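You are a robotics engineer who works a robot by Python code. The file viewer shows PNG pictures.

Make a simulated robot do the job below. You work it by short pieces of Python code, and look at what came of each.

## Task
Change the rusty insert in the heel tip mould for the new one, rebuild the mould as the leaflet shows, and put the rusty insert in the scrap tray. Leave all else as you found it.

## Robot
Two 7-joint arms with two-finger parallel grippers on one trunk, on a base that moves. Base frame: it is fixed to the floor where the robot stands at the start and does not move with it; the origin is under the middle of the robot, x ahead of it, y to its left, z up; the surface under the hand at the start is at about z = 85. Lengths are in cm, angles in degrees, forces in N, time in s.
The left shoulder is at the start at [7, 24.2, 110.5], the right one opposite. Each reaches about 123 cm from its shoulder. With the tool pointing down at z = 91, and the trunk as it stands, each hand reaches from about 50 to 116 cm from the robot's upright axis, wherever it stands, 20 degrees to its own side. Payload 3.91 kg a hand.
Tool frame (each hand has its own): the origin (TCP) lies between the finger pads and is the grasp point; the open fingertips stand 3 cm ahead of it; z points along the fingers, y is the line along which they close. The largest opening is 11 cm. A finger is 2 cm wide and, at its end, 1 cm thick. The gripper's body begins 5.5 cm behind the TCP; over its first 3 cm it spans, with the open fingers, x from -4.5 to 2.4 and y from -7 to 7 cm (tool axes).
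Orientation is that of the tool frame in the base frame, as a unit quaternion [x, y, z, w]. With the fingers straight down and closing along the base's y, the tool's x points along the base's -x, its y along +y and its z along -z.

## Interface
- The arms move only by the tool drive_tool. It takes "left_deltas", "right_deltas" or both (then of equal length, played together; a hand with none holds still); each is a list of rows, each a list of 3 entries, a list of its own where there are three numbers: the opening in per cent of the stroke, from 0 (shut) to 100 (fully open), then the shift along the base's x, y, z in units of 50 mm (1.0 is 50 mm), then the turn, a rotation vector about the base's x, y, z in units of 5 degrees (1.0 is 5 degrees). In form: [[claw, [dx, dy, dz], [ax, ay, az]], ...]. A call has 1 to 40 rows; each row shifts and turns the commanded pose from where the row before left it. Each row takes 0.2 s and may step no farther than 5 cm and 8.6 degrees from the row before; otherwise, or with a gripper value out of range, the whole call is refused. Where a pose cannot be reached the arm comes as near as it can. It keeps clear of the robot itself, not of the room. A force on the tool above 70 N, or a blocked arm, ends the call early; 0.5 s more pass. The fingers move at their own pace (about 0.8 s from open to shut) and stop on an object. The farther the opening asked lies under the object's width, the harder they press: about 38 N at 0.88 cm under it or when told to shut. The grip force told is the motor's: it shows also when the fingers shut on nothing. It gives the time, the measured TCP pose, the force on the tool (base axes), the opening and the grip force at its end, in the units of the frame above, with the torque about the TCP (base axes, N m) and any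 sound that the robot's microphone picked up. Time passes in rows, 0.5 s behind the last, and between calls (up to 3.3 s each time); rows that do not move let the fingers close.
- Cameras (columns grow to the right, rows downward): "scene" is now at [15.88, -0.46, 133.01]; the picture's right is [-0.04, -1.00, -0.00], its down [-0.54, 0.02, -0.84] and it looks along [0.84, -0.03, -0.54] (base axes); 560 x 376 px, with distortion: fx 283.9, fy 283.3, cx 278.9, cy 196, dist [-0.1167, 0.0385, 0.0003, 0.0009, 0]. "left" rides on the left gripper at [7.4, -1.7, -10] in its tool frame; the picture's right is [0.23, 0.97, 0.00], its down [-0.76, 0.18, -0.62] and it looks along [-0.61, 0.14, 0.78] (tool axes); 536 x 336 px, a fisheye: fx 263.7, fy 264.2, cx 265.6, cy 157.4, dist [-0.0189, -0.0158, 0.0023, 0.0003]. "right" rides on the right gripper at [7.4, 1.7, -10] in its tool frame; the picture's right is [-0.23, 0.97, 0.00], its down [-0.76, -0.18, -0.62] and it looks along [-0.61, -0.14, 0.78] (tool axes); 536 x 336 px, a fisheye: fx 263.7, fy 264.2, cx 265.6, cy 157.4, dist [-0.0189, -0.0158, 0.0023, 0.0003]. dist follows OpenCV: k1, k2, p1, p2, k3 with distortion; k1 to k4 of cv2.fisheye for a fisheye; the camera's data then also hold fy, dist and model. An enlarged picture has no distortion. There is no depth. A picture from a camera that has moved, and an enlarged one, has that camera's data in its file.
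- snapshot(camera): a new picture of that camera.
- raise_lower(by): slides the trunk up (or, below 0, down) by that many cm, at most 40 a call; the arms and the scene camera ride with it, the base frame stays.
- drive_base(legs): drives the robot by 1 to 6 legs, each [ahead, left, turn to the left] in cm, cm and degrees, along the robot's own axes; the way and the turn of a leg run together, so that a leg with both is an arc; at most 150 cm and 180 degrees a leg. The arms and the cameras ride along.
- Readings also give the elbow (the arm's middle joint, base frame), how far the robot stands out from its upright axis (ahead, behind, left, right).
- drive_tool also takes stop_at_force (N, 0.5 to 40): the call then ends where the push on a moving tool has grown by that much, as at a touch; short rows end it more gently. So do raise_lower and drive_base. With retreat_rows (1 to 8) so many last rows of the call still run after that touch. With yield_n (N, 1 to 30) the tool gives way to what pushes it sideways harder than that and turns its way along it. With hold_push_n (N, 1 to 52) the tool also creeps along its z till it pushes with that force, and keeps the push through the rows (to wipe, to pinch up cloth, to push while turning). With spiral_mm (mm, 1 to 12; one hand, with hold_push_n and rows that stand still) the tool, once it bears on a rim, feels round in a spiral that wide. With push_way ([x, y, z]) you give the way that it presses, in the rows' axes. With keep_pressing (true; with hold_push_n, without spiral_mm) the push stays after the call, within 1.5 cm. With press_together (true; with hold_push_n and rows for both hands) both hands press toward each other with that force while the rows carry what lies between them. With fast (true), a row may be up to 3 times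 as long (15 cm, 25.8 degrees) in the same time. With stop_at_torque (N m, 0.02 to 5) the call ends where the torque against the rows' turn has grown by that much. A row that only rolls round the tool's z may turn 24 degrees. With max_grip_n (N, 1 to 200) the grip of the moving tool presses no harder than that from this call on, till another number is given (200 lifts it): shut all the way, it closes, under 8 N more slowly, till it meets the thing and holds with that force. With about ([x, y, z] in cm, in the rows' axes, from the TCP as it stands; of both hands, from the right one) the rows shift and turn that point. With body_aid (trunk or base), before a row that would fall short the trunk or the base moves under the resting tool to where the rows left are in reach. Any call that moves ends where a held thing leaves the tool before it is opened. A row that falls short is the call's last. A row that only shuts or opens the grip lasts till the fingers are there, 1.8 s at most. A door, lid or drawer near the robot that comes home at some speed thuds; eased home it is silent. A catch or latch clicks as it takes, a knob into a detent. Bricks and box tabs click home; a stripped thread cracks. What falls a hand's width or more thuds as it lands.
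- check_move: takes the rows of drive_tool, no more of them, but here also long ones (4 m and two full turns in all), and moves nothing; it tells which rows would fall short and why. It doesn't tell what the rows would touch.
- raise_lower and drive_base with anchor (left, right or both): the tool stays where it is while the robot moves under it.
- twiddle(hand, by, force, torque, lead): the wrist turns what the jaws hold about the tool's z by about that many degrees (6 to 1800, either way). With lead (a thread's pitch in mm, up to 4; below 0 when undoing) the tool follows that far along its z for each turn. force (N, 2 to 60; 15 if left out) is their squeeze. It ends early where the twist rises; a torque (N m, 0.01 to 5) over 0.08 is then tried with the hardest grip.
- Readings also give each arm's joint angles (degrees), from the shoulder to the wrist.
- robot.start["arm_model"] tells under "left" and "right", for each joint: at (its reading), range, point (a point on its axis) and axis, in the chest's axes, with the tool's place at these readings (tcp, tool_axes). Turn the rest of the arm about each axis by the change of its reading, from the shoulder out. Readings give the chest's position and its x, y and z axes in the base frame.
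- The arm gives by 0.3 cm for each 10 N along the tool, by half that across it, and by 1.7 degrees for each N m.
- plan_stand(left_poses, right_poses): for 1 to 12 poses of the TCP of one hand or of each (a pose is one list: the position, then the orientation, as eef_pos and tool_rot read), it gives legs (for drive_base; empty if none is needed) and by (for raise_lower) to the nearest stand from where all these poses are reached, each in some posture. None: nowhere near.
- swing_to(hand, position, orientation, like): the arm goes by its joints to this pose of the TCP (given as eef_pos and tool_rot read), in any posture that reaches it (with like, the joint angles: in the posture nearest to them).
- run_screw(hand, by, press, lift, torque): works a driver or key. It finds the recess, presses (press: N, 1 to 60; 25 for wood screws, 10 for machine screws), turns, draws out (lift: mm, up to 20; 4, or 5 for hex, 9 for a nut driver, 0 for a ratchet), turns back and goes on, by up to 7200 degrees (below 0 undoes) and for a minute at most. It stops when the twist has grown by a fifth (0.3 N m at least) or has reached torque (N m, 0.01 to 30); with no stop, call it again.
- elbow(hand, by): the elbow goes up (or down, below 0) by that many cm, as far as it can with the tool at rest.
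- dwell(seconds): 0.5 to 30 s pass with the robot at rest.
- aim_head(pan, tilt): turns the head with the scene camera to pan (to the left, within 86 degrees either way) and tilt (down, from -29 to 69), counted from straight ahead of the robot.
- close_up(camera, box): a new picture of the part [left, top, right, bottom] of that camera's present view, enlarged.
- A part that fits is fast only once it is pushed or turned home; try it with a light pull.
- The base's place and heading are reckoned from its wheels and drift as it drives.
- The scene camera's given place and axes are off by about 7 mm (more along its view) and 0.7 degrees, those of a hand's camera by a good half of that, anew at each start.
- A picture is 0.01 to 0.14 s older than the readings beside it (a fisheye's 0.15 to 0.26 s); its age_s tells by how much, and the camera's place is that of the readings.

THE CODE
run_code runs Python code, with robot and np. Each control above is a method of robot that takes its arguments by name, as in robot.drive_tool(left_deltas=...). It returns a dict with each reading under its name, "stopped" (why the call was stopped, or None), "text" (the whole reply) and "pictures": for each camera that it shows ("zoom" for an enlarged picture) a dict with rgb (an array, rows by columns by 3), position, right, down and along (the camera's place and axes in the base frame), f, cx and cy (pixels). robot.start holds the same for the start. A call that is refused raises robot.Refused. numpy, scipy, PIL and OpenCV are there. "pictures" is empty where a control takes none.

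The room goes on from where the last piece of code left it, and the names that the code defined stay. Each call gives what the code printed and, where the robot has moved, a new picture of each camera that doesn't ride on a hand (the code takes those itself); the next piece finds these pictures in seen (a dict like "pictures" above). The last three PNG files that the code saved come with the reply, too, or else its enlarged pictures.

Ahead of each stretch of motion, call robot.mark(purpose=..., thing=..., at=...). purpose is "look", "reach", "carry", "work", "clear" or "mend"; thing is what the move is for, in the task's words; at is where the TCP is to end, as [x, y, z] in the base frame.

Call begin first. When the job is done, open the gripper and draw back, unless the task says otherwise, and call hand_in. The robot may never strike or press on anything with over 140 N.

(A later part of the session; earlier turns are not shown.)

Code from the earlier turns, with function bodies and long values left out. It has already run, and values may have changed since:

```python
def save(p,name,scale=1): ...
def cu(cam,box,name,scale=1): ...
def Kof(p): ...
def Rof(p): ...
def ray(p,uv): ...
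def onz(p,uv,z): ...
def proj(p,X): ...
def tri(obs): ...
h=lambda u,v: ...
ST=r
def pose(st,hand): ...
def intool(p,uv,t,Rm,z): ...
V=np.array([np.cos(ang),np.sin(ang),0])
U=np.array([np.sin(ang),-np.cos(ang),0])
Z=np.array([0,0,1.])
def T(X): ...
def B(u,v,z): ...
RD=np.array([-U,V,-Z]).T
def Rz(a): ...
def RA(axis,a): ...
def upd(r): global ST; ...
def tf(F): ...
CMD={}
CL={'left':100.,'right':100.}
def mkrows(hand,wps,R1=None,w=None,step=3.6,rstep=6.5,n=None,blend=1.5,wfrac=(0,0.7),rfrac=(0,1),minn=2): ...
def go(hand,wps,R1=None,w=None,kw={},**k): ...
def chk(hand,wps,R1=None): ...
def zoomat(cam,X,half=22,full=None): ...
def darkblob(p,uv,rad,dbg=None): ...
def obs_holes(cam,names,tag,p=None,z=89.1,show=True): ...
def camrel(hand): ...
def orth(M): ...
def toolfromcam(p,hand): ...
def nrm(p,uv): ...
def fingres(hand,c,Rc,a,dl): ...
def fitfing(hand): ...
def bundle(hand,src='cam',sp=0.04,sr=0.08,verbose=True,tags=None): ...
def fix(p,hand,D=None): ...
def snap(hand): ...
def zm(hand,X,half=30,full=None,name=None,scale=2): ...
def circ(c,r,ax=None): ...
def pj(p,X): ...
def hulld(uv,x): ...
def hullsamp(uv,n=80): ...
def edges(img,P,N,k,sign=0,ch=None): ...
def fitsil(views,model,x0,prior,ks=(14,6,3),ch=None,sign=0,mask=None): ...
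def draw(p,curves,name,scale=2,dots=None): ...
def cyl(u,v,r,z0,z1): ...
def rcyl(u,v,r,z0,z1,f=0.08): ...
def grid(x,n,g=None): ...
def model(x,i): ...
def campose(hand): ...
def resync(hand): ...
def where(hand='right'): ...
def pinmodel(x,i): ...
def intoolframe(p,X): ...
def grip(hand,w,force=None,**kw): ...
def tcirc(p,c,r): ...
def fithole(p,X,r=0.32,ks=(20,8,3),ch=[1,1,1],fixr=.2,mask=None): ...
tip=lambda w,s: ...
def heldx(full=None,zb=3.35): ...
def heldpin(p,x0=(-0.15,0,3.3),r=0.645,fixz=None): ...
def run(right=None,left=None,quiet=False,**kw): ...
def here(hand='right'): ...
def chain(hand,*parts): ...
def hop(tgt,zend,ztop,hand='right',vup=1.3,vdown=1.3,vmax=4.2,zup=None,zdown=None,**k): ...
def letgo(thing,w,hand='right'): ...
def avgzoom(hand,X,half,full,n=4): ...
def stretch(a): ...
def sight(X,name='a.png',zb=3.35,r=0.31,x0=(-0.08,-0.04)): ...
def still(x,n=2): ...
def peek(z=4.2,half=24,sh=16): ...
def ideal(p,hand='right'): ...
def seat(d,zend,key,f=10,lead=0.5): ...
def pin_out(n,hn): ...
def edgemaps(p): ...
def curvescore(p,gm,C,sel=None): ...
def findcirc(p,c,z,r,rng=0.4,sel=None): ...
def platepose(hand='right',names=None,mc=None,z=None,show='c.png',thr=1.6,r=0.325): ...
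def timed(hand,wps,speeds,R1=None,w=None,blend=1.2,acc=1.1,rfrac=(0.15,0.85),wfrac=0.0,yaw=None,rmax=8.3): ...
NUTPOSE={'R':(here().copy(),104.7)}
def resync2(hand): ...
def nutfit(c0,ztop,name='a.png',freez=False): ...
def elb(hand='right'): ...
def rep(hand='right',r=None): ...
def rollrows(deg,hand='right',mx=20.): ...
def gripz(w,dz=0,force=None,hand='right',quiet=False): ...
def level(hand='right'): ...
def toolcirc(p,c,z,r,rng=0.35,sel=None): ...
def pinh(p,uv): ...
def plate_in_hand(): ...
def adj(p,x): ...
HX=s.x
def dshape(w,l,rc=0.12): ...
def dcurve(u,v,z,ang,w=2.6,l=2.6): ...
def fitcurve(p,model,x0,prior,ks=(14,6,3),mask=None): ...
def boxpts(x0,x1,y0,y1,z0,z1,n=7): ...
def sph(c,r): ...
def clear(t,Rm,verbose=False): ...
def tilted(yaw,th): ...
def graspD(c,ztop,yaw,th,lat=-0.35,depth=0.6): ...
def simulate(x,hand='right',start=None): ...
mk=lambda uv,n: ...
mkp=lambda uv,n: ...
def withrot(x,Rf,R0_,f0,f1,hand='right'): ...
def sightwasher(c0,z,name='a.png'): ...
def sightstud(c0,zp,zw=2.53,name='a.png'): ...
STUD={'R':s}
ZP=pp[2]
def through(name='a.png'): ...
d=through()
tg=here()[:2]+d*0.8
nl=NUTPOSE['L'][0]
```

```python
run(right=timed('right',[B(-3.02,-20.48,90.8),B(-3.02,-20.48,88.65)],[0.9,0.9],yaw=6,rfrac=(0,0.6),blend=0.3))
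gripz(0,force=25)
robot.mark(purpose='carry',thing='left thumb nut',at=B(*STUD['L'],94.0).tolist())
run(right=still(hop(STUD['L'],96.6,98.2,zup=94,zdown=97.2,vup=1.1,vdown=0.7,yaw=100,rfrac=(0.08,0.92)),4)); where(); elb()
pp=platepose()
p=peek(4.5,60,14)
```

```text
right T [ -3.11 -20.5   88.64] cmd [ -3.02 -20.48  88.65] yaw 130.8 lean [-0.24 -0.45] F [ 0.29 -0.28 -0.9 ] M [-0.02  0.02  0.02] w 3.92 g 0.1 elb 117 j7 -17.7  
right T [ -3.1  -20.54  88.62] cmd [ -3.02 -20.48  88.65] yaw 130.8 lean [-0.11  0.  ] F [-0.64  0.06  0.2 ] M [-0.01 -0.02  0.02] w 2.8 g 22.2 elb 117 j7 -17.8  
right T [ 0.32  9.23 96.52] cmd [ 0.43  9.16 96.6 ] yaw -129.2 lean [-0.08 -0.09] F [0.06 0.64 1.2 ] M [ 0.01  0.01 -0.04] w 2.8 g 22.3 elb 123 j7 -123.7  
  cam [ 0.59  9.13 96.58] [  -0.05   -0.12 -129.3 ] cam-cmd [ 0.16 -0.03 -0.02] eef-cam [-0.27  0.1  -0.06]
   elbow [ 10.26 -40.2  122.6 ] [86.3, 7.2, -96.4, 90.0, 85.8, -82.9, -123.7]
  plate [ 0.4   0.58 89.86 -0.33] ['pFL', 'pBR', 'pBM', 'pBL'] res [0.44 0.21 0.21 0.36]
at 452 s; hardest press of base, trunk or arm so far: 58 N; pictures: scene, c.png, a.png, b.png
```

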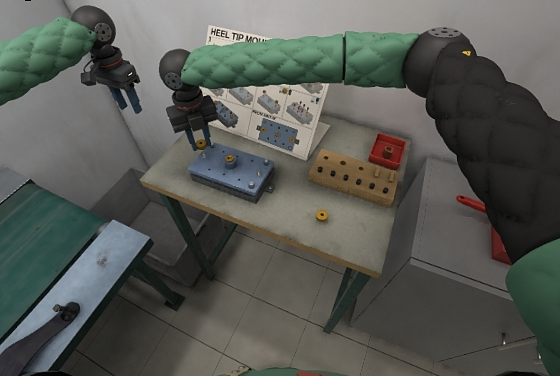

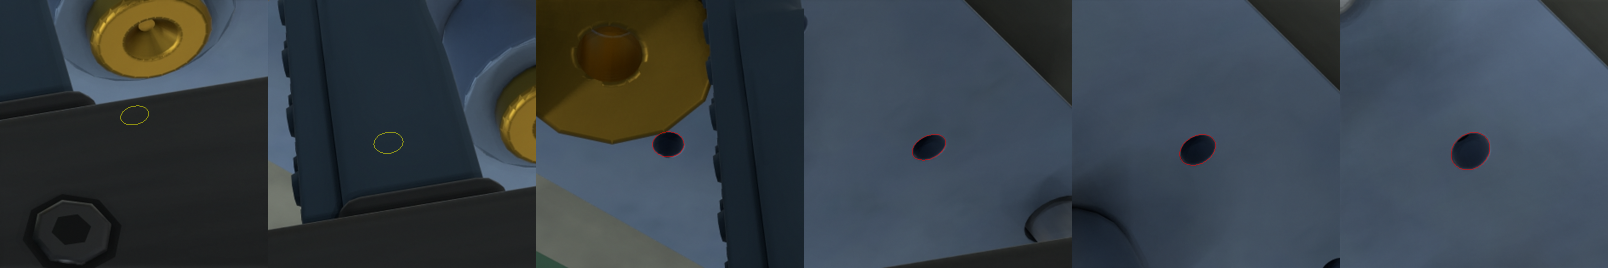

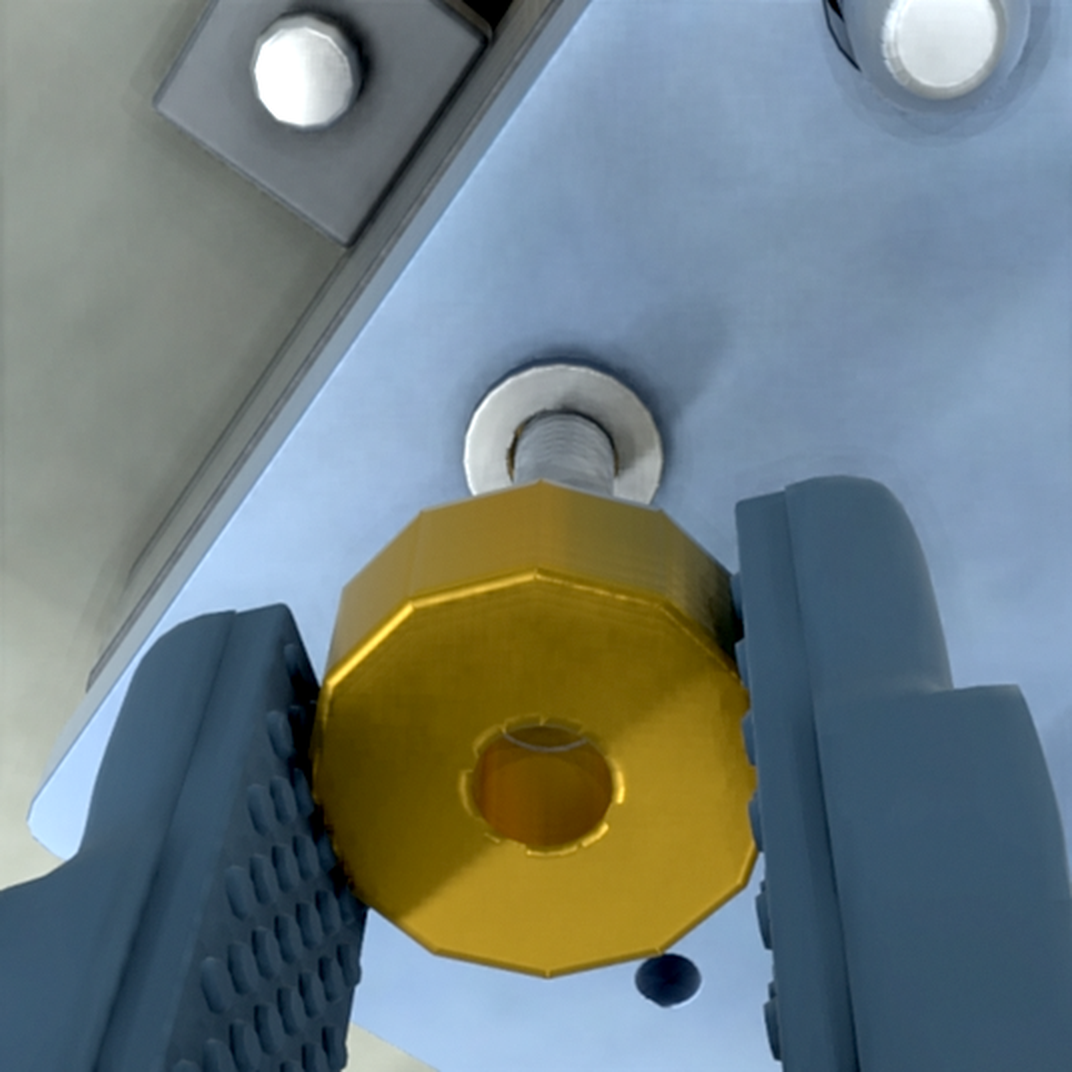

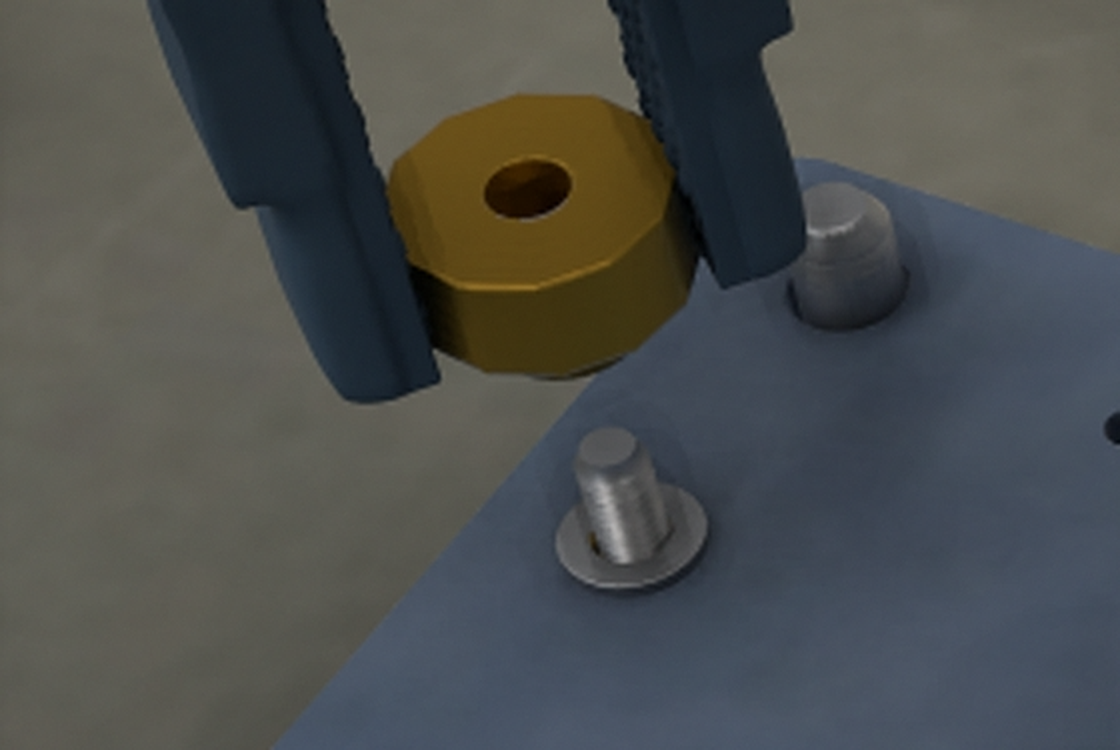

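```python
def sightnut(c0,zp,zt=1.7):
    full=ideal(snap('right')); t,Rm=full['tool']
    p=ideal(avgzoom('right',t+Rm@[0,0,zt+.3],48,full,2)); 
    def mod(x):
        a=np.radians(x[2])+np.arange(12)*np.pi/6; m=np.c_[x[0]+1.5*np.cos(a),x[1]+1.5*np.sin(a),np.full(12,zt+.03)]
        return t+np.vstack([np.linspace(m[i],m[(i+1)%12],6,endpoint=False) for i in range(12)])@Rm.T
    w,q=toolcirc(p,(0,0),zt+0.03,0.42,rng=0.25)
    x,e,E=fitcurve(p,mod,[*w,15],[.3,.3,5],ks=(8,4,3),mask=lambda uv,n:np.abs(n[:,0])<0.8); nb=T(t+Rm@[x[0],x[1],3.5]); nt=T(t+Rm@[x[0],x[1],zt])
    p2=ideal(avgzoom('right',B(*c0,zp+.2),24,full,2)); p2['rgb']=stretch(p2['rgb'])
    s,q2=findcirc(p2,c0,zp+0.16,0.4,rng=0.15,sel=lambda uv,n:(n[:,1]<-0.1))
    ws,q3=findcirc(p2,c0,zp+0.16,0.8,rng=0.2,sel=lambda uv,n:(n[:,1]<0.1))
    draw(p2,[circ(B(*s,zp+.16),.4),circ(B(*ws,zp+.16),.8)],'a.png',1); draw(p,[mod(x)],'b.png',1,E)
    H=adj(zoomat('scene',B(*c0,(zp+1.45+nt[2])/2),14),HX); H['rgb']=stretch(np.mean([zoomat('scene',B(*c0,(zp+1.45+nt[2])/2),14)['rgb'] for i in range(3)],0))
    hs,q4=findcirc(H,c0,zp+1.45,0.3,rng=0.5); hn,q5=findcirc(H,hs,nt[2],0.43,rng=0.35)
    draw(H,[circ(B(*hs,zp+1.45),.3),circ(B(*hn,nt[2]),.43)],'c.png',1)
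    print('  nut in tool',x,w,'stud',s,'washer',ws,'grid',np.array(c0),'hand shift',s-nb[:2],'head shift',hs-hn,round(q4,1),round(q5,1)); return s-nb[:2],hs-hn
ZP=pp[2]
d1,d2=sightnut(grid([pp[0],pp[1],pp[3]],None,(0,8.6)),ZP)
```

```text
Traceback (most recent call last):
  File "code97", line 18, in <module>
    d1,d2=sightnut(grid([pp[0],pp[1],pp[3]],None,(0,8.6)),ZP)
          ~~~~~~~~^^^^^^^^^^^^^^^^^^^^^^^^^^^^^^^^^^^^^^^^^^^
  File "code97", line 12, in sightnut
    draw(p2,[circ(B(*s,zp+.16),.4),circ(B(*ws,zp+.16),.8)],'a.png',1); draw(p,[mod(x)],'b.png',1,E)
                                                                       ~~~~^^^^^^^^^^^^^^^^^^^^^^^^
  File "code21", line 44, in draw
    Image.fromarray(im).save(name)
    ~~~~~~~~~~~~~~~^^^^
TypeError: Cannot handle this data type: (1, 1, 3), <f8
at 452 s; hardest press of base, trunk or arm so far: 58 N; pictures: a.png
```

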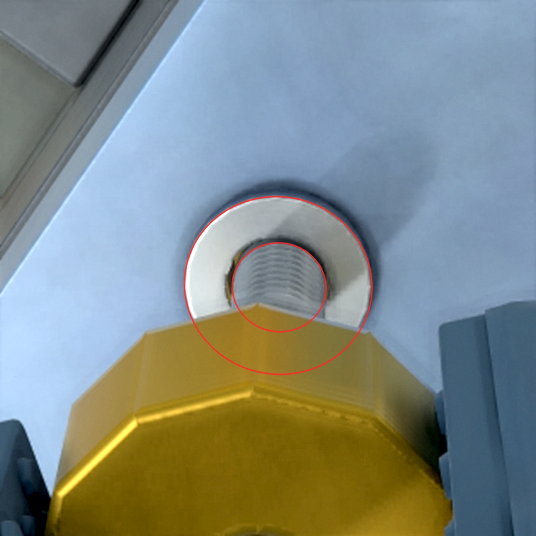

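```python
_draw=draw
def draw(p,curves,name,scale=2,dots=None):
    q=dict(p); q['rgb']=np.clip(p['rgb'],0,255).astype(np.uint8); _draw(q,curves,name,scale,dots)
d1,d2=sightnut(grid([pp[0],pp[1],pp[3]],None,(0,8.6)),ZP)
```

```text
nut in tool [-0.08  0.01  3.22] [-0.08  0.  ] stud [0.43 9.11] washer [0.42 9.12] grid [0.44 9.18] hand shift [0.04 0.03] head shift [ 0.02 -0.01] 2.5 3.6
at 452 s; hardest press of base, trunk or arm so far: 58 N; pictures: a.png, b.png, c.png
```

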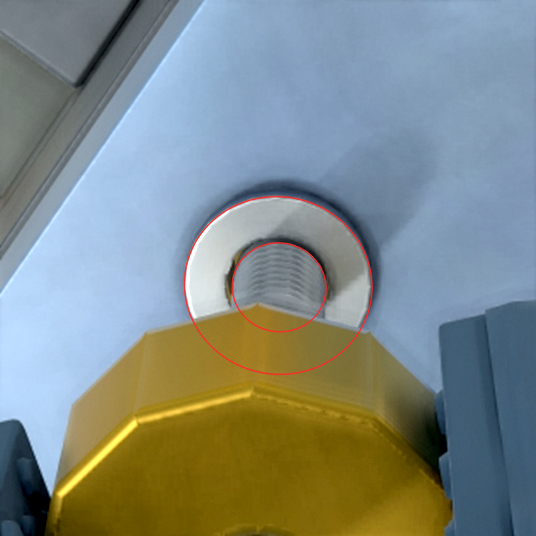

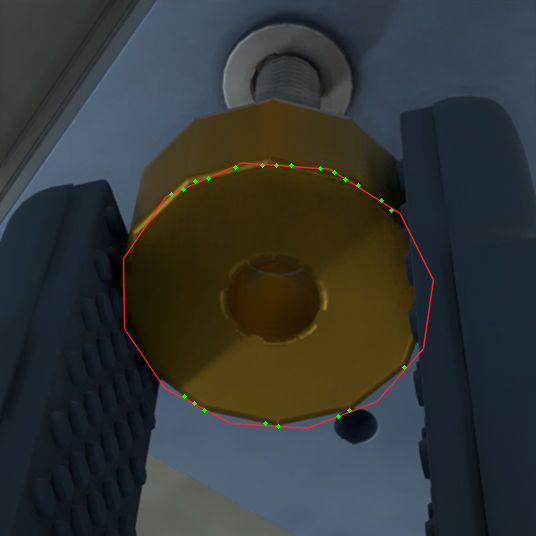

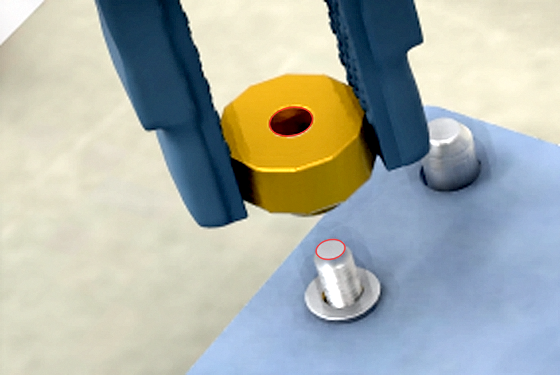

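```python
tg=here()[:2]+(d1+d2)/2
r=run(right=timed('right',[B(*tg,95.6),B(*tg,93.6)],[0.5,0.25],blend=0.2),stop_at_force=5); where()
p=peek(3,60,14)
```

```text
right T [ 0.42  9.1  94.03] cmd [ 0.46  9.17 94.02] yaw -129.2 lean [-0.15 -0.17] F [-0.46 -1.78 -1.2 ] M [-0.02  0.05  0.01] w 2.71 g 22.3 elb 121 j7 -123.9 stopped in row 10 (right hand): the force on the tool changed by as much as was asked; the 
  cam [ 0.43  9.13 94.01] [  -0.2    -0.19 -129.24] cam-cmd [-0.03 -0.04 -0.01] eef-cam [-0.01 -0.02  0.02]
at 454 s; hardest press of base, trunk or arm so far: 58 N; pictures: scene, a.png, b.png
```

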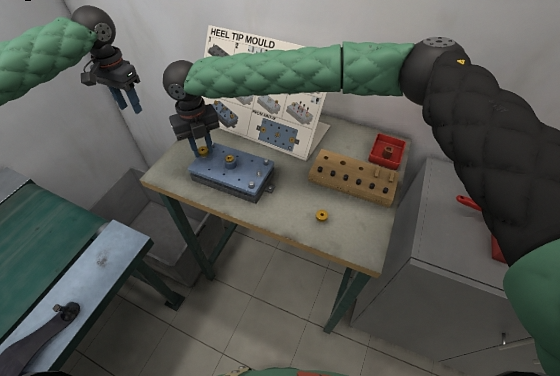

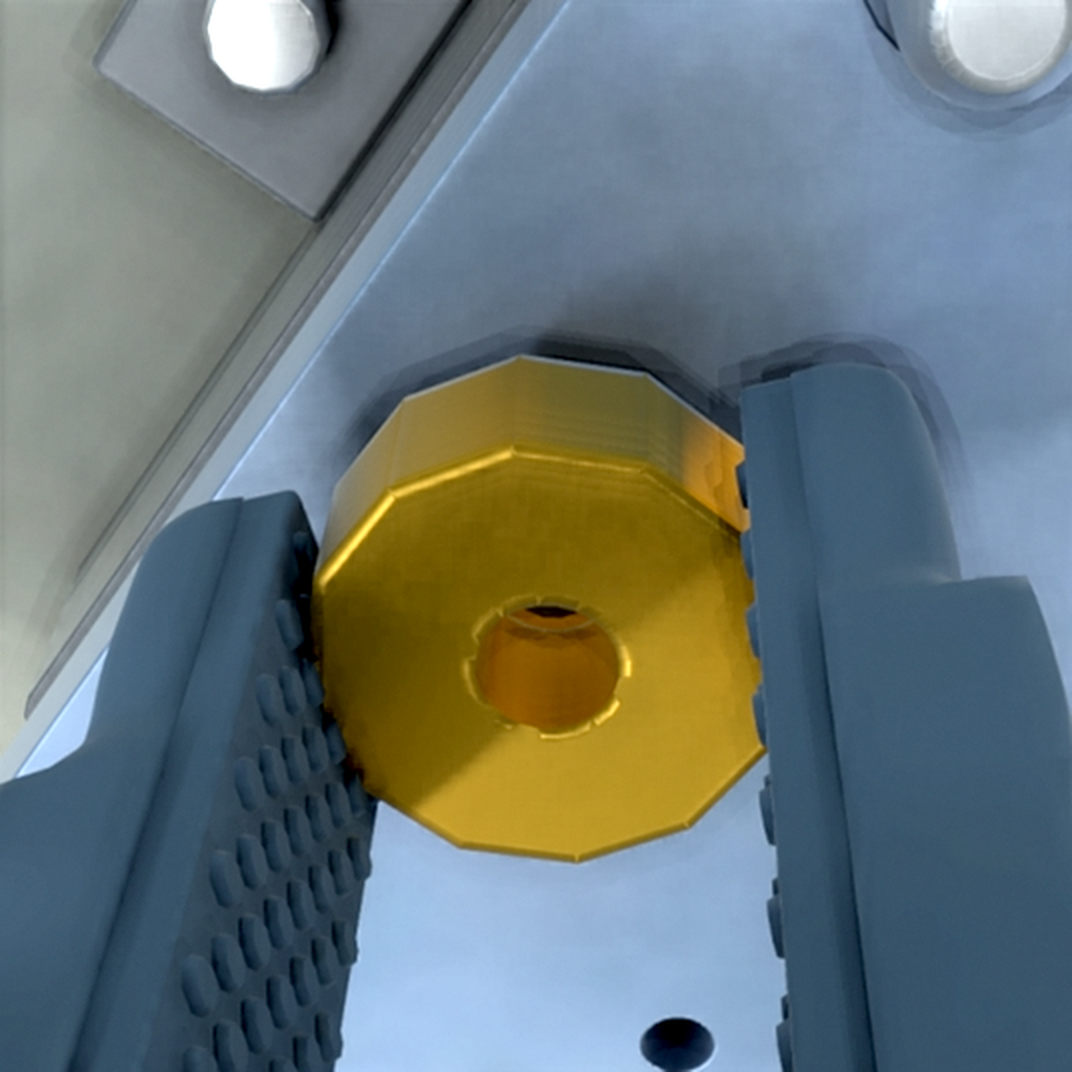

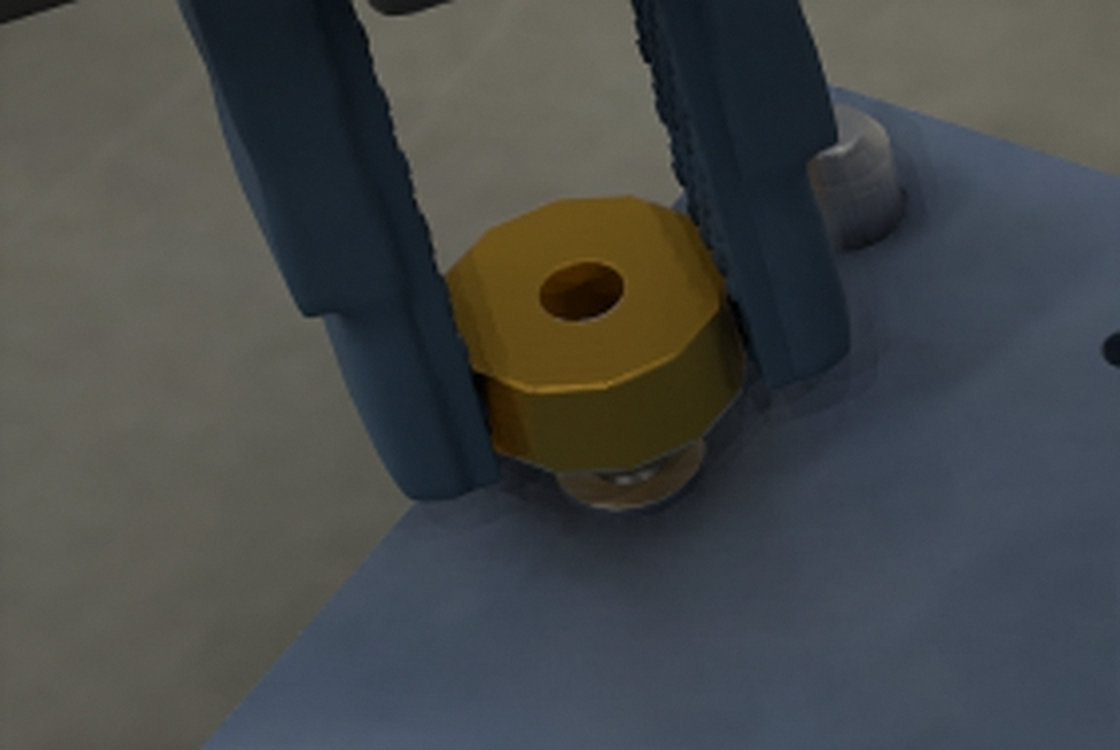

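```python
robot.mark(purpose='work',thing='left thumb nut',at=B(*here()[:2],93.5).tolist())
def pre(x,d):
    return [[x[2],(np.array(d)/5).tolist(),[0,0,0]]]+x[0],(x[1][0]+d,x[1][1]),x[2]
def yawnow(hand='right'):
    Rm=pose(ST,hand)[1]; return np.degrees(np.arctan2(-Rm[:,0]@V,-Rm[:,0]@U))
def turn_in(deg,tq,mx=20.,d=None):
    x=rollrows(deg,mx=mx)
    if d is not None: x=pre(x,d)
    r=upd(robot.drive_tool(right_deltas=x[0],stop_at_torque=tq))
    CMD['right']=x[1] if not r['stopped'] else (x[1][0],Rz(yawnow()+0.2)@RD)
    rep(); return r
r=turn_in(-270,0.3,mx=14,d=-0.03*U-0.05*V-0.17*Z)
def nuttop():
    H=adj(zoomat('scene',B(*here()[:2],91.5),14),HX); save(H,'b.png',2)
nuttop()
```

```text
right T [ 0.28  9.25 93.99] cmd [ 0.43  9.12 93.85] yaw -38.9 lean [ 0.24 -0.1 ] F [ 2.42  2.81 -1.4 ] M [0.04 0.   0.01] w 2.71 g 21.9 elb 112 j7 143.7
at 459 s; hardest press of base, trunk or arm so far: 58 N; pictures: scene, b.png
```

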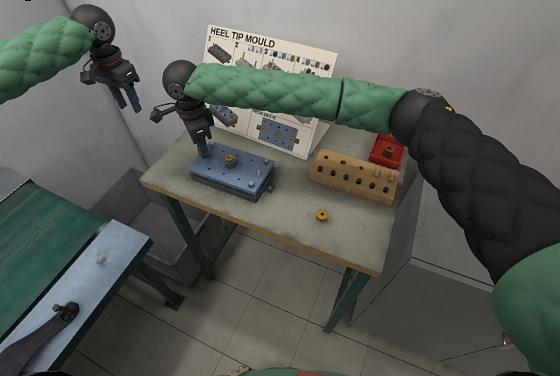

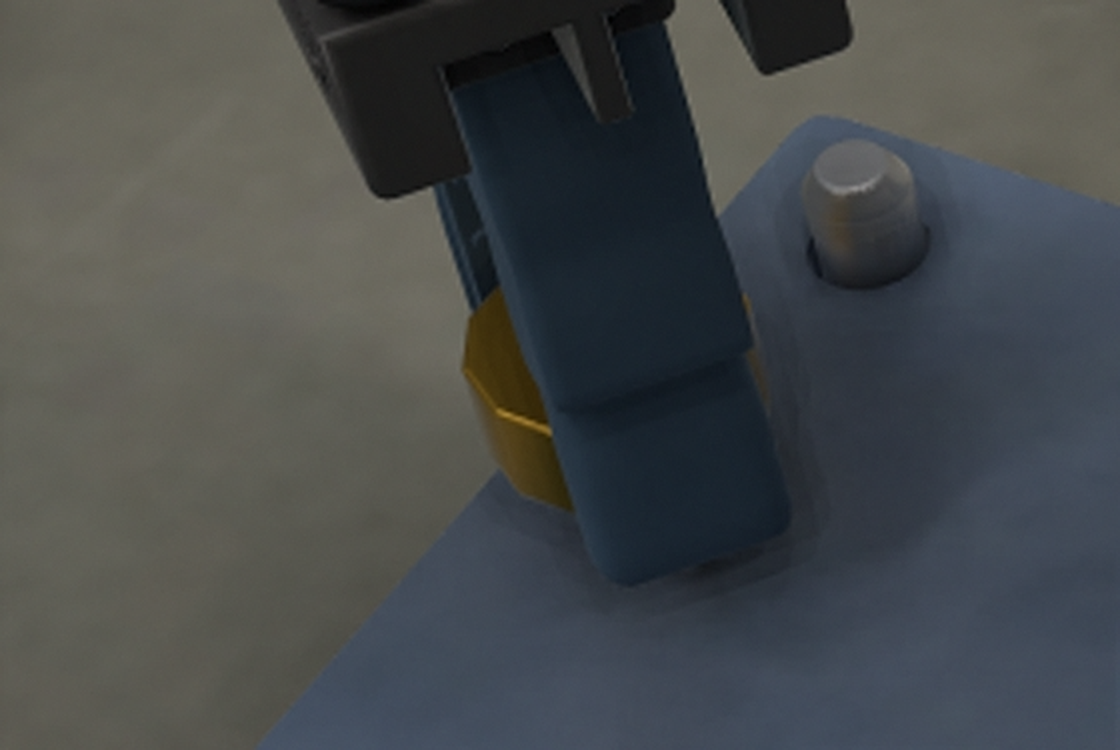

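```python
def nutheight(c0,zguess):
    """top of the nut over the plate, from the ray to its bore and the stud's known place"""
    q=platepose(show=None); g=np.array(grid([q[0],q[1],q[3]],None,(0,c0)))
    full=ideal(snap('right')); p=ideal(zm('right',B(*g,zguess),30,full)); c,s=findcirc(p,g,zguess,0.42,rng=0.4)
    cam=T(p['position']); dv=c-cam[:2]; k=((g-cam[:2])@dv)/(dv@dv); z=cam[2]+k*(zguess-cam[2])
    print('  nut top over plate',round(z-q[2],2),'lateral',np.round(cam[:2]+k*dv-g,2)); return z-q[2]
gripz(3.9,quiet=True)
r=run(right=rollrows(270))
hn=nutheight(8.6,92.2)
nuttop()
```

```text
right T [ 0.42  9.22 94.03] cmd [ 0.43  9.12 93.85] yaw -128.9 lean [-0.31 -0.18] F [ 0.44 -0.7   0.4 ] M [ 0.01  0.02 -0.01] w 3.92 g 0.1 elb 121 j7 -124.3  
  plate [ 0.61  0.59 89.57  0.82] ['pFL', 'pBR', 'pBM', 'pBL'] res [0.92 0.59 0.19 0.39]
  nut top over plate 2.47 lateral [ 0.05 -0.07]
at 464 s; hardest press of base, trunk or arm so far: 58 N; pictures: scene, b.png
```

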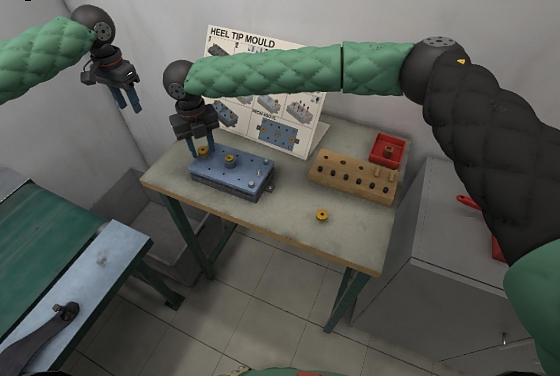

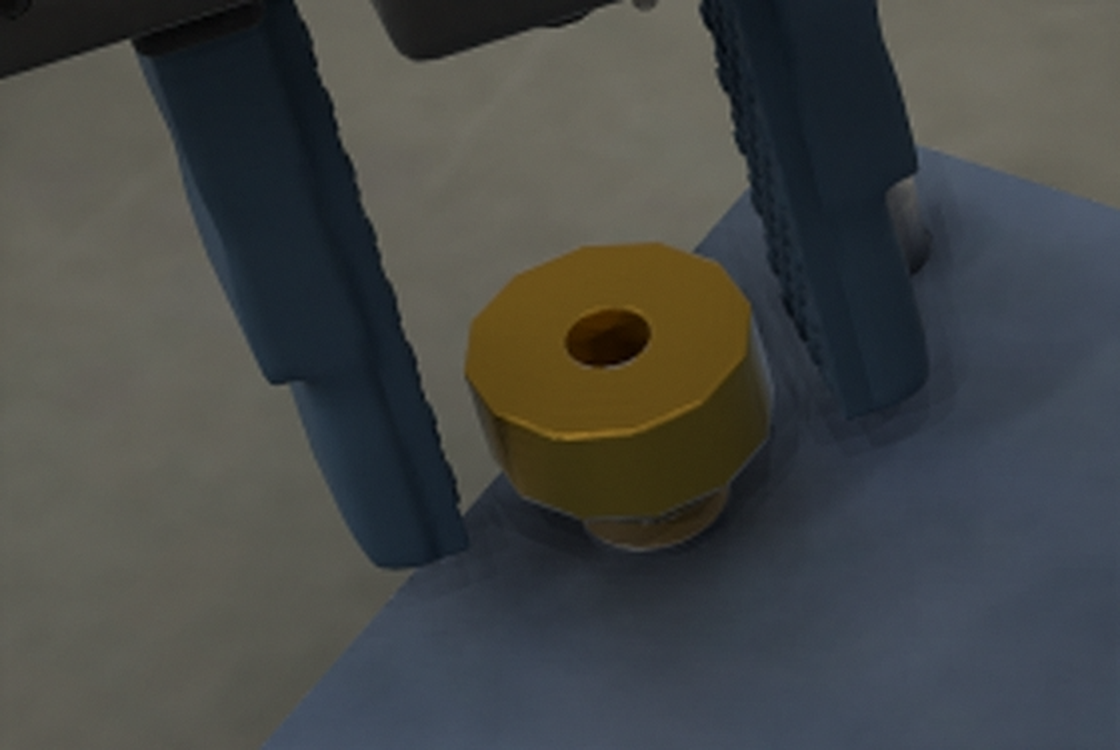

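```python
def stroke(deg,tq,mx,force=25,dz=-0.09):
    p0,R0_=CMD['right']
    run(right=([[CL['right'],[0,0,dz/5],[0,0,0]],[0,[0,0,0],[0,0,0]]],(p0+[0,0,dz],R0_),0.),max_grip_n=force,quiet=True)
    return turn_in(deg,tq,mx=mx)
def back(deg):
    gripz(3.9,quiet=True); r=run(right=rollrows(deg),quiet=True); assert not r['stopped'] and ST['right_elbow'][2]>103
for i in range(3):
    r=stroke(-270,0.3,20)
    if r['stopped']: break
    back(270)
nuttop()
```

```text
right T [ 0.55  9.26 93.85] cmd [ 0.43  9.12 93.76] yaw -39.2 lean [ 0.24 -0.1 ] F [ 4.    4.75 -0.2 ] M [ 0.08 -0.03  0.04] w 2.72 g 21.6 elb 112 j7 143.9  
right T [ 0.44  9.15 93.83] cmd [ 0.43  9.12 93.67] yaw -39.3 lean [ 0.46 -0.09] F [ 6.2   1.12 -0.7 ] M [ 0.06 -0.03  0.02] w 2.71 g 21.9 elb 112 j7 144.1  
right T [ 0.55  9.1  93.64] cmd [ 0.43  9.12 93.58] yaw -39.5 lean [ 0.36 -0.32] F [ 3.22 -1.56 -0.2 ] M [ 0.06 -0.02  0.05] w 2.71 g 21.9 elb 112 j7 144.2
at 492 s; hardest press of base, trunk or arm so far: 58 N; pictures: scene, b.png
```

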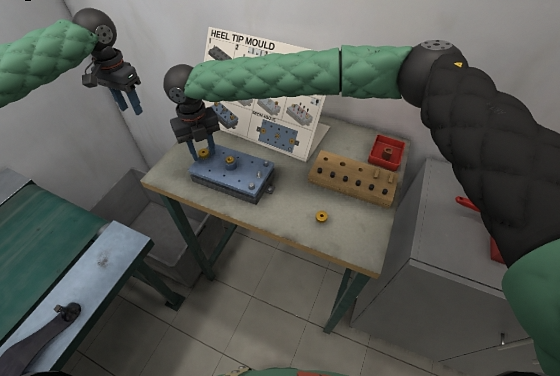

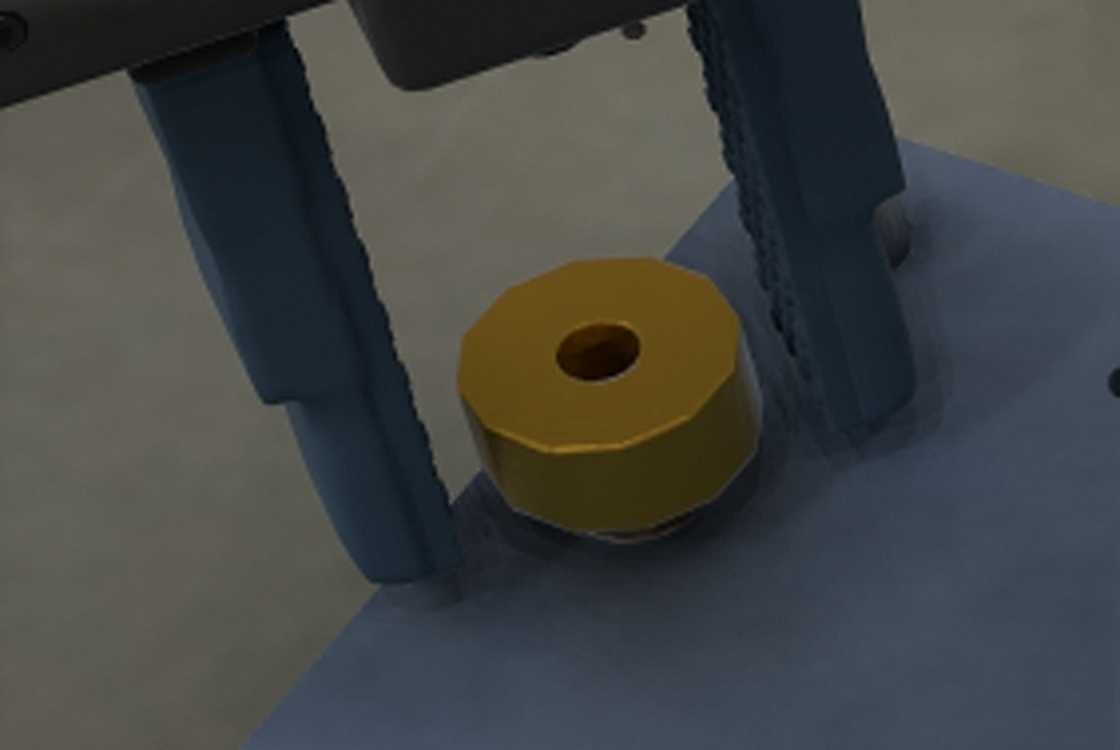

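```python
r=stroke(-270,0.45,8,force=35)
print(r['text'][-350:])
```

```text
right T [ 0.43  9.15 93.48] cmd [ 0.43  9.12 93.49] yaw -39.3 lean [0.46 0.03] F [4.03 0.16 0.1 ] M [ 0.13 -0.24  0.06] w 2.68 g 38.4 elb 112 j7 144.3  
]
trunk travel left (down, up): [-71.3, 22.7]
robot x, y, heading: [31.35, 7.63, -22.2]
stands out: [86.1, 27.0, 78.3, 34.2]
chest position: [32.4, 7.63, 126.47]
chest axes: [[0.9246, -0.3808, -0.0111], [0.3807, 0.9247, -0.0042], [0.0119, -0.0004, 0.9999]]
head pan, tilt: [-0.1, 51.9]
hardest press of base, trunk or arm so far: 58 N
stops so far: 1
at 500 s; hardest press of base, trunk or arm so far: 58 N; pictures: scene
```

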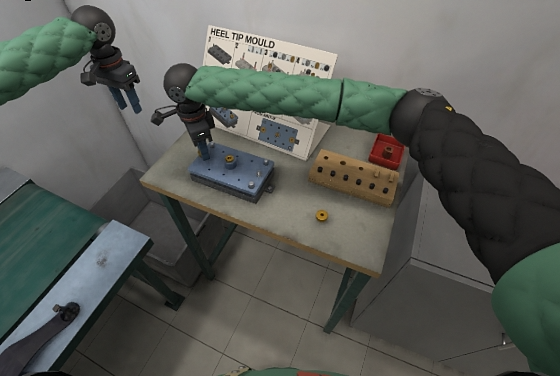

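```python
print(here(), yawnow())
```

```text
[ 0.43  9.12 93.49] -39.34277143638549
at 500 s; hardest press of base, trunk or arm so far: 58 N; pictures: none, as the robot has not moved
```

```python
robot.mark(purpose='work',thing='left thumb nut',at=B(0.47,9.11,93.45).tolist())
back(270)
p0,R0_=CMD['right']; d=0.04*U-0.01*V-0.04*Z
run(right=([[CL['right'],(d/5).tolist(),[0,0,0]],[0,[0,0,0],[0,0,0]]],(p0+d,R0_),0.),max_grip_n=35,quiet=True)
r=turn_in(-270,0.45,mx=8)
print(r['stopped'])
```

```text
right T [ 0.44  9.18 93.52] cmd [ 0.47  9.11 93.45] yaw -38.9 lean [0.34 0.14] F [ 0.79  2.7  -0.2 ] M [ 0.12 -0.22  0.1 ] w 2.69 g 38.2 elb 112 j7 144.0  
None
at 513 s; hardest press of base, trunk or arm so far: 58 N; pictures: scene
```

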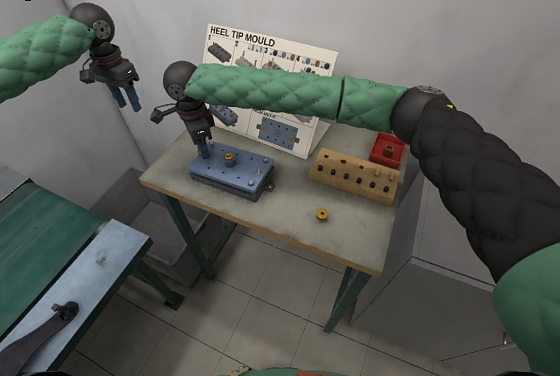

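```python
try:
    print(nuttop())
except Exception as e: print(e)
p=peek(z=2.5,half=50,sh=14)
```

```text
None
at 513 s; hardest press of base, trunk or arm so far: 58 N; pictures: a.png, b.png
```

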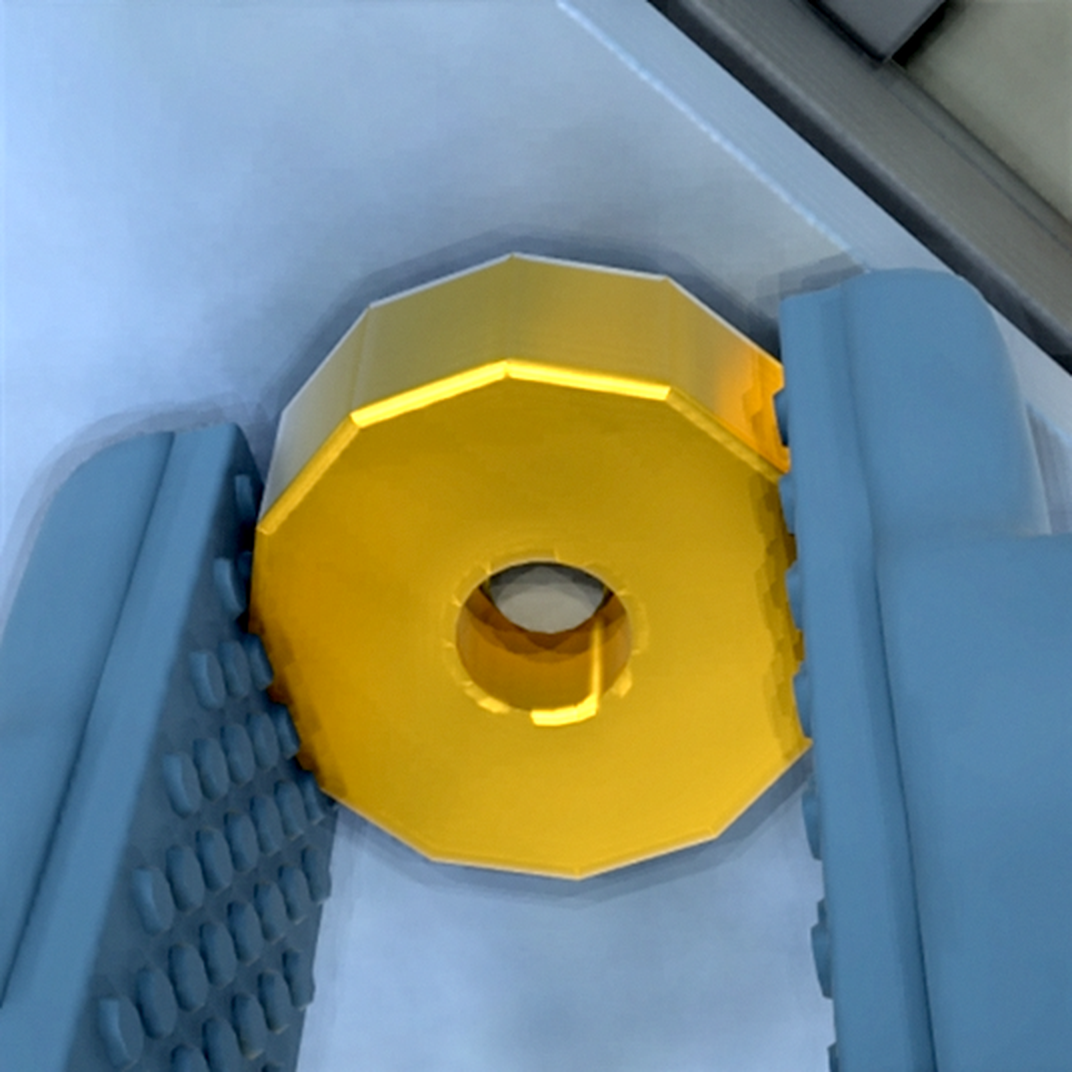

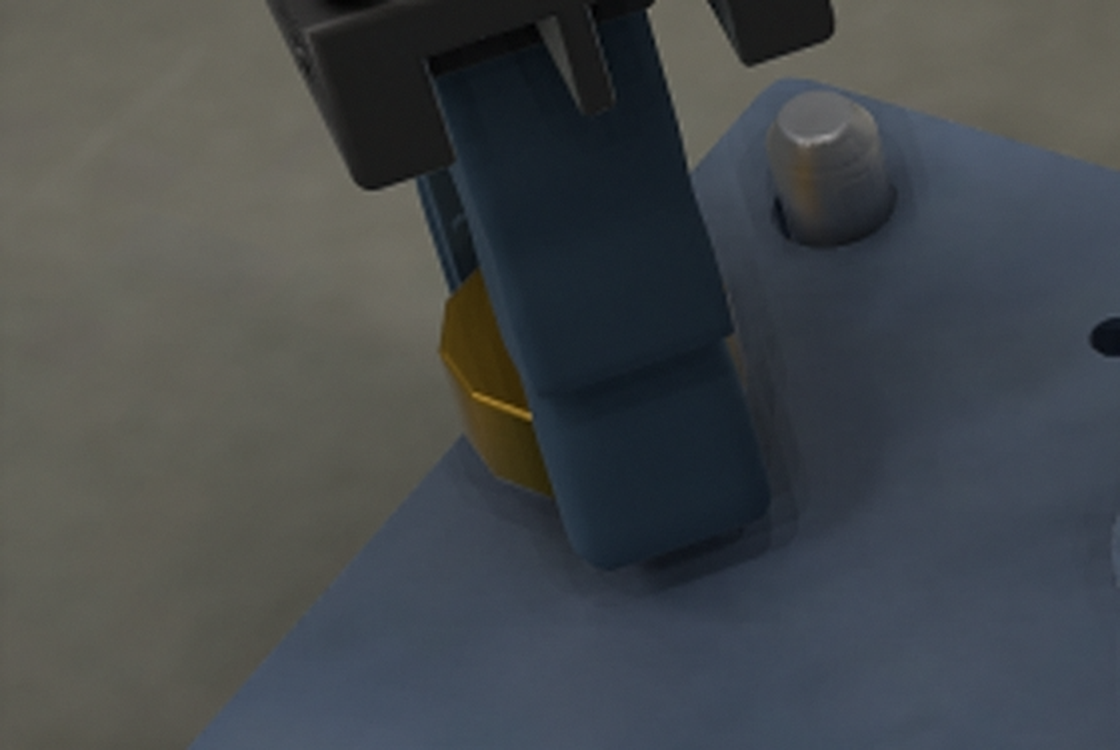

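```python
p=ideal(p); t,Rm=p['tool']
def ray(p,uv):
    d=p['along']+p['right']*(uv[0]-p['cx'])/p['f']+p['down']*(uv[1]-p['cy'])/p['f']; return d/np.linalg.norm(d)
def hitz(p,uv,zt):
    d=Rm.T@ray(p,uv); o=Rm.T@(p['position']-t); s=(zt-o[2])/d[2]; return o+s*d
for zt in (1.6,1.7,1.8):
    pts=np.array([hitz(p,np.array(q)/2,zt) for q in [(510,364),(668,390),(352,417),(258,528),(432,860),(580,879),(716,836),(808,742)]])
    from scipy.optimize import least_squares
    s=least_squares(lambda x:np.hypot(pts[:,0]-x[0],pts[:,1]-x[1])-x[2],[0,0,1.5]); print(zt,s.x, 'top z',t[2]-zt)
    c=s.x[:2]
    for dd in (0.4,0.5,0.6,0.7):
        e=np.array([hitz(p,np.array(q)/2,zt+dd) for q in [(545,633),(495,597),(600,605),(520,626),(575,626)]])
        print('   ',dd,np.hypot(e[:,0]-c[0],e[:,1]-c[1]))
```

```text
1.6 [0.14 0.02 1.47] top z 91.84789545852557
    0.4 [0.21 0.24 0.29 0.21 0.23]
    0.5 [0.27 0.26 0.3  0.26 0.27]
    0.6 [0.33 0.28 0.32 0.32 0.32]
    0.7 [0.39 0.32 0.35 0.38 0.38]
1.7 [ 0.08 -0.    1.48] top z 91.74789545852556
    0.4 [0.21 0.25 0.29 0.21 0.23]
    0.5 [0.27 0.26 0.3  0.26 0.27]
    0.6 [0.33 0.28 0.32 0.32 0.32]
    0.7 [0.39 0.32 0.35 0.38 0.38]
1.8 [ 0.02 -0.02  1.5 ] top z 91.64789545852557
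    0.4 [0.21 0.25 0.29 0.21 0.23]
    0.5 [0.27 0.26 0.3  0.26 0.27]
    0.6 [0.33 0.28 0.32 0.32 0.32]
    0.7 [0.39 0.32 0.36 0.38 0.38]
at 513 s; hardest press of base, trunk or arm so far: 58 N; pictures: none, as the robot has not moved
```

```python
back(180)
p0,R0_=CMD['right']; d=0.0*U+0.02*V
run(right=([[CL['right'],(d/5).tolist(),[0,0,0]],[0,[0,0,0],[0,0,0]]],(p0+d,R0_),0.),max_grip_n=35,quiet=True)
r=turn_in(-180,0.45,mx=8)
print(r['stopped'])
```

```text
right T [ 0.43  9.2  93.51] cmd [ 0.47  9.13 93.45] yaw 8.9 lean [0.1  0.05] F [-1.01  1.11 -0.2 ] M [-0.02 -0.02  0.02] w 2.73 g 38.2 elb 114 j7 96.7 stopped in row 20 (right hand): the torque grew by the amount asked; the commanded pose is 
stopped in row 20 (right hand): the torque grew by the amount asked; the commanded pose is now the measured one
at 521 s; hardest press of base, trunk or arm so far: 58 N; pictures: scene
```

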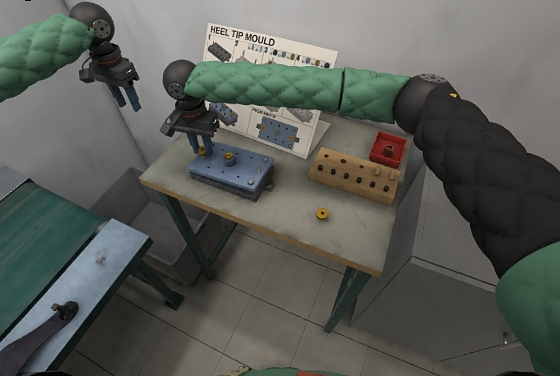

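```python
letgo('left thumb nut',3.9)
c=NUTPOSE['R'][0][:2]
robot.mark(purpose='reach',thing='right thumb nut',at=B(*c,88.65).tolist())
y0=np.degrees(np.arctan2(-CMD['right'][1][:,0]@V,-CMD['right'][1][:,0]@U)); print(y0)
r=run(right=still(hop(c,91.6,98.0,zup=95.6,zdown=95.0,yaw=104.7-y0),3))
x=nutfit(c,86.95,freez=True)
```

```text
right T [ 0.32  9.17 93.54] cmd [ 0.47  9.13 93.45] yaw 8.4 lean [0. 0.] F [-0.71 -0.01  0.3 ] M [0.01 0.01 0.  ] w 3.9 g 0.0 elb 114 j7 97.2  
9.05879839623077
right T [ -3.   -27.07  91.66] cmd [ -3.  -27.   91.6] yaw 104.0 lean [-0.33  0.09] F [-0.19 -0.92 -0.8 ] M [-0.01 -0.03  0.01] w 3.9 g 0.0 elb 117 j7 6.9  
  nut [ -3.06 -26.84   7.24  86.65] 0.45 bore [ -3.06 -26.96]
at 527 s; hardest press of base, trunk or arm so far: 58 N; pictures: scene, a.png
```

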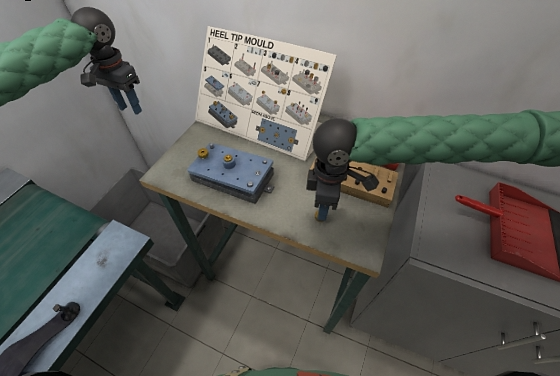

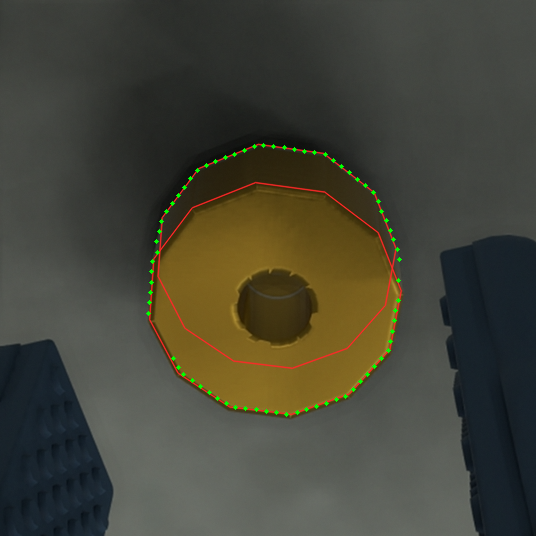

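```python
c=np.array([-3.06,-26.94])
r=run(right=timed('right',[B(*c,90.2),B(*c,88.65)],[1.0,1.0],yaw=112.2-104.3,rfrac=(0.0,0.6),blend=0.3))
r=gripz(0,force=25)
p=peek(z=2.2,half=50,sh=14)
```

```text
right T [ -3.07 -27.03  88.8 ] cmd [ -3.06 -26.94  88.65] yaw 112.3 lean [-0.49 -0.14] F [ 1.13 -0.12  0.  ] M [-0.    0.01  0.02] w 3.9 g 0.0 elb 116 j7 -1.5  
right T [ -3.07 -27.04  88.78] cmd [ -3.06 -26.94  88.65] yaw 112.3 lean [-0.51 -0.25] F [-0.08  0.63  1.  ] M [ 0.04 -0.03 -0.03] w 2.82 g 22.1 elb 116 j7 -1.5
at 530 s; hardest press of base, trunk or arm so far: 58 N; pictures: scene, a.png, b.png
```

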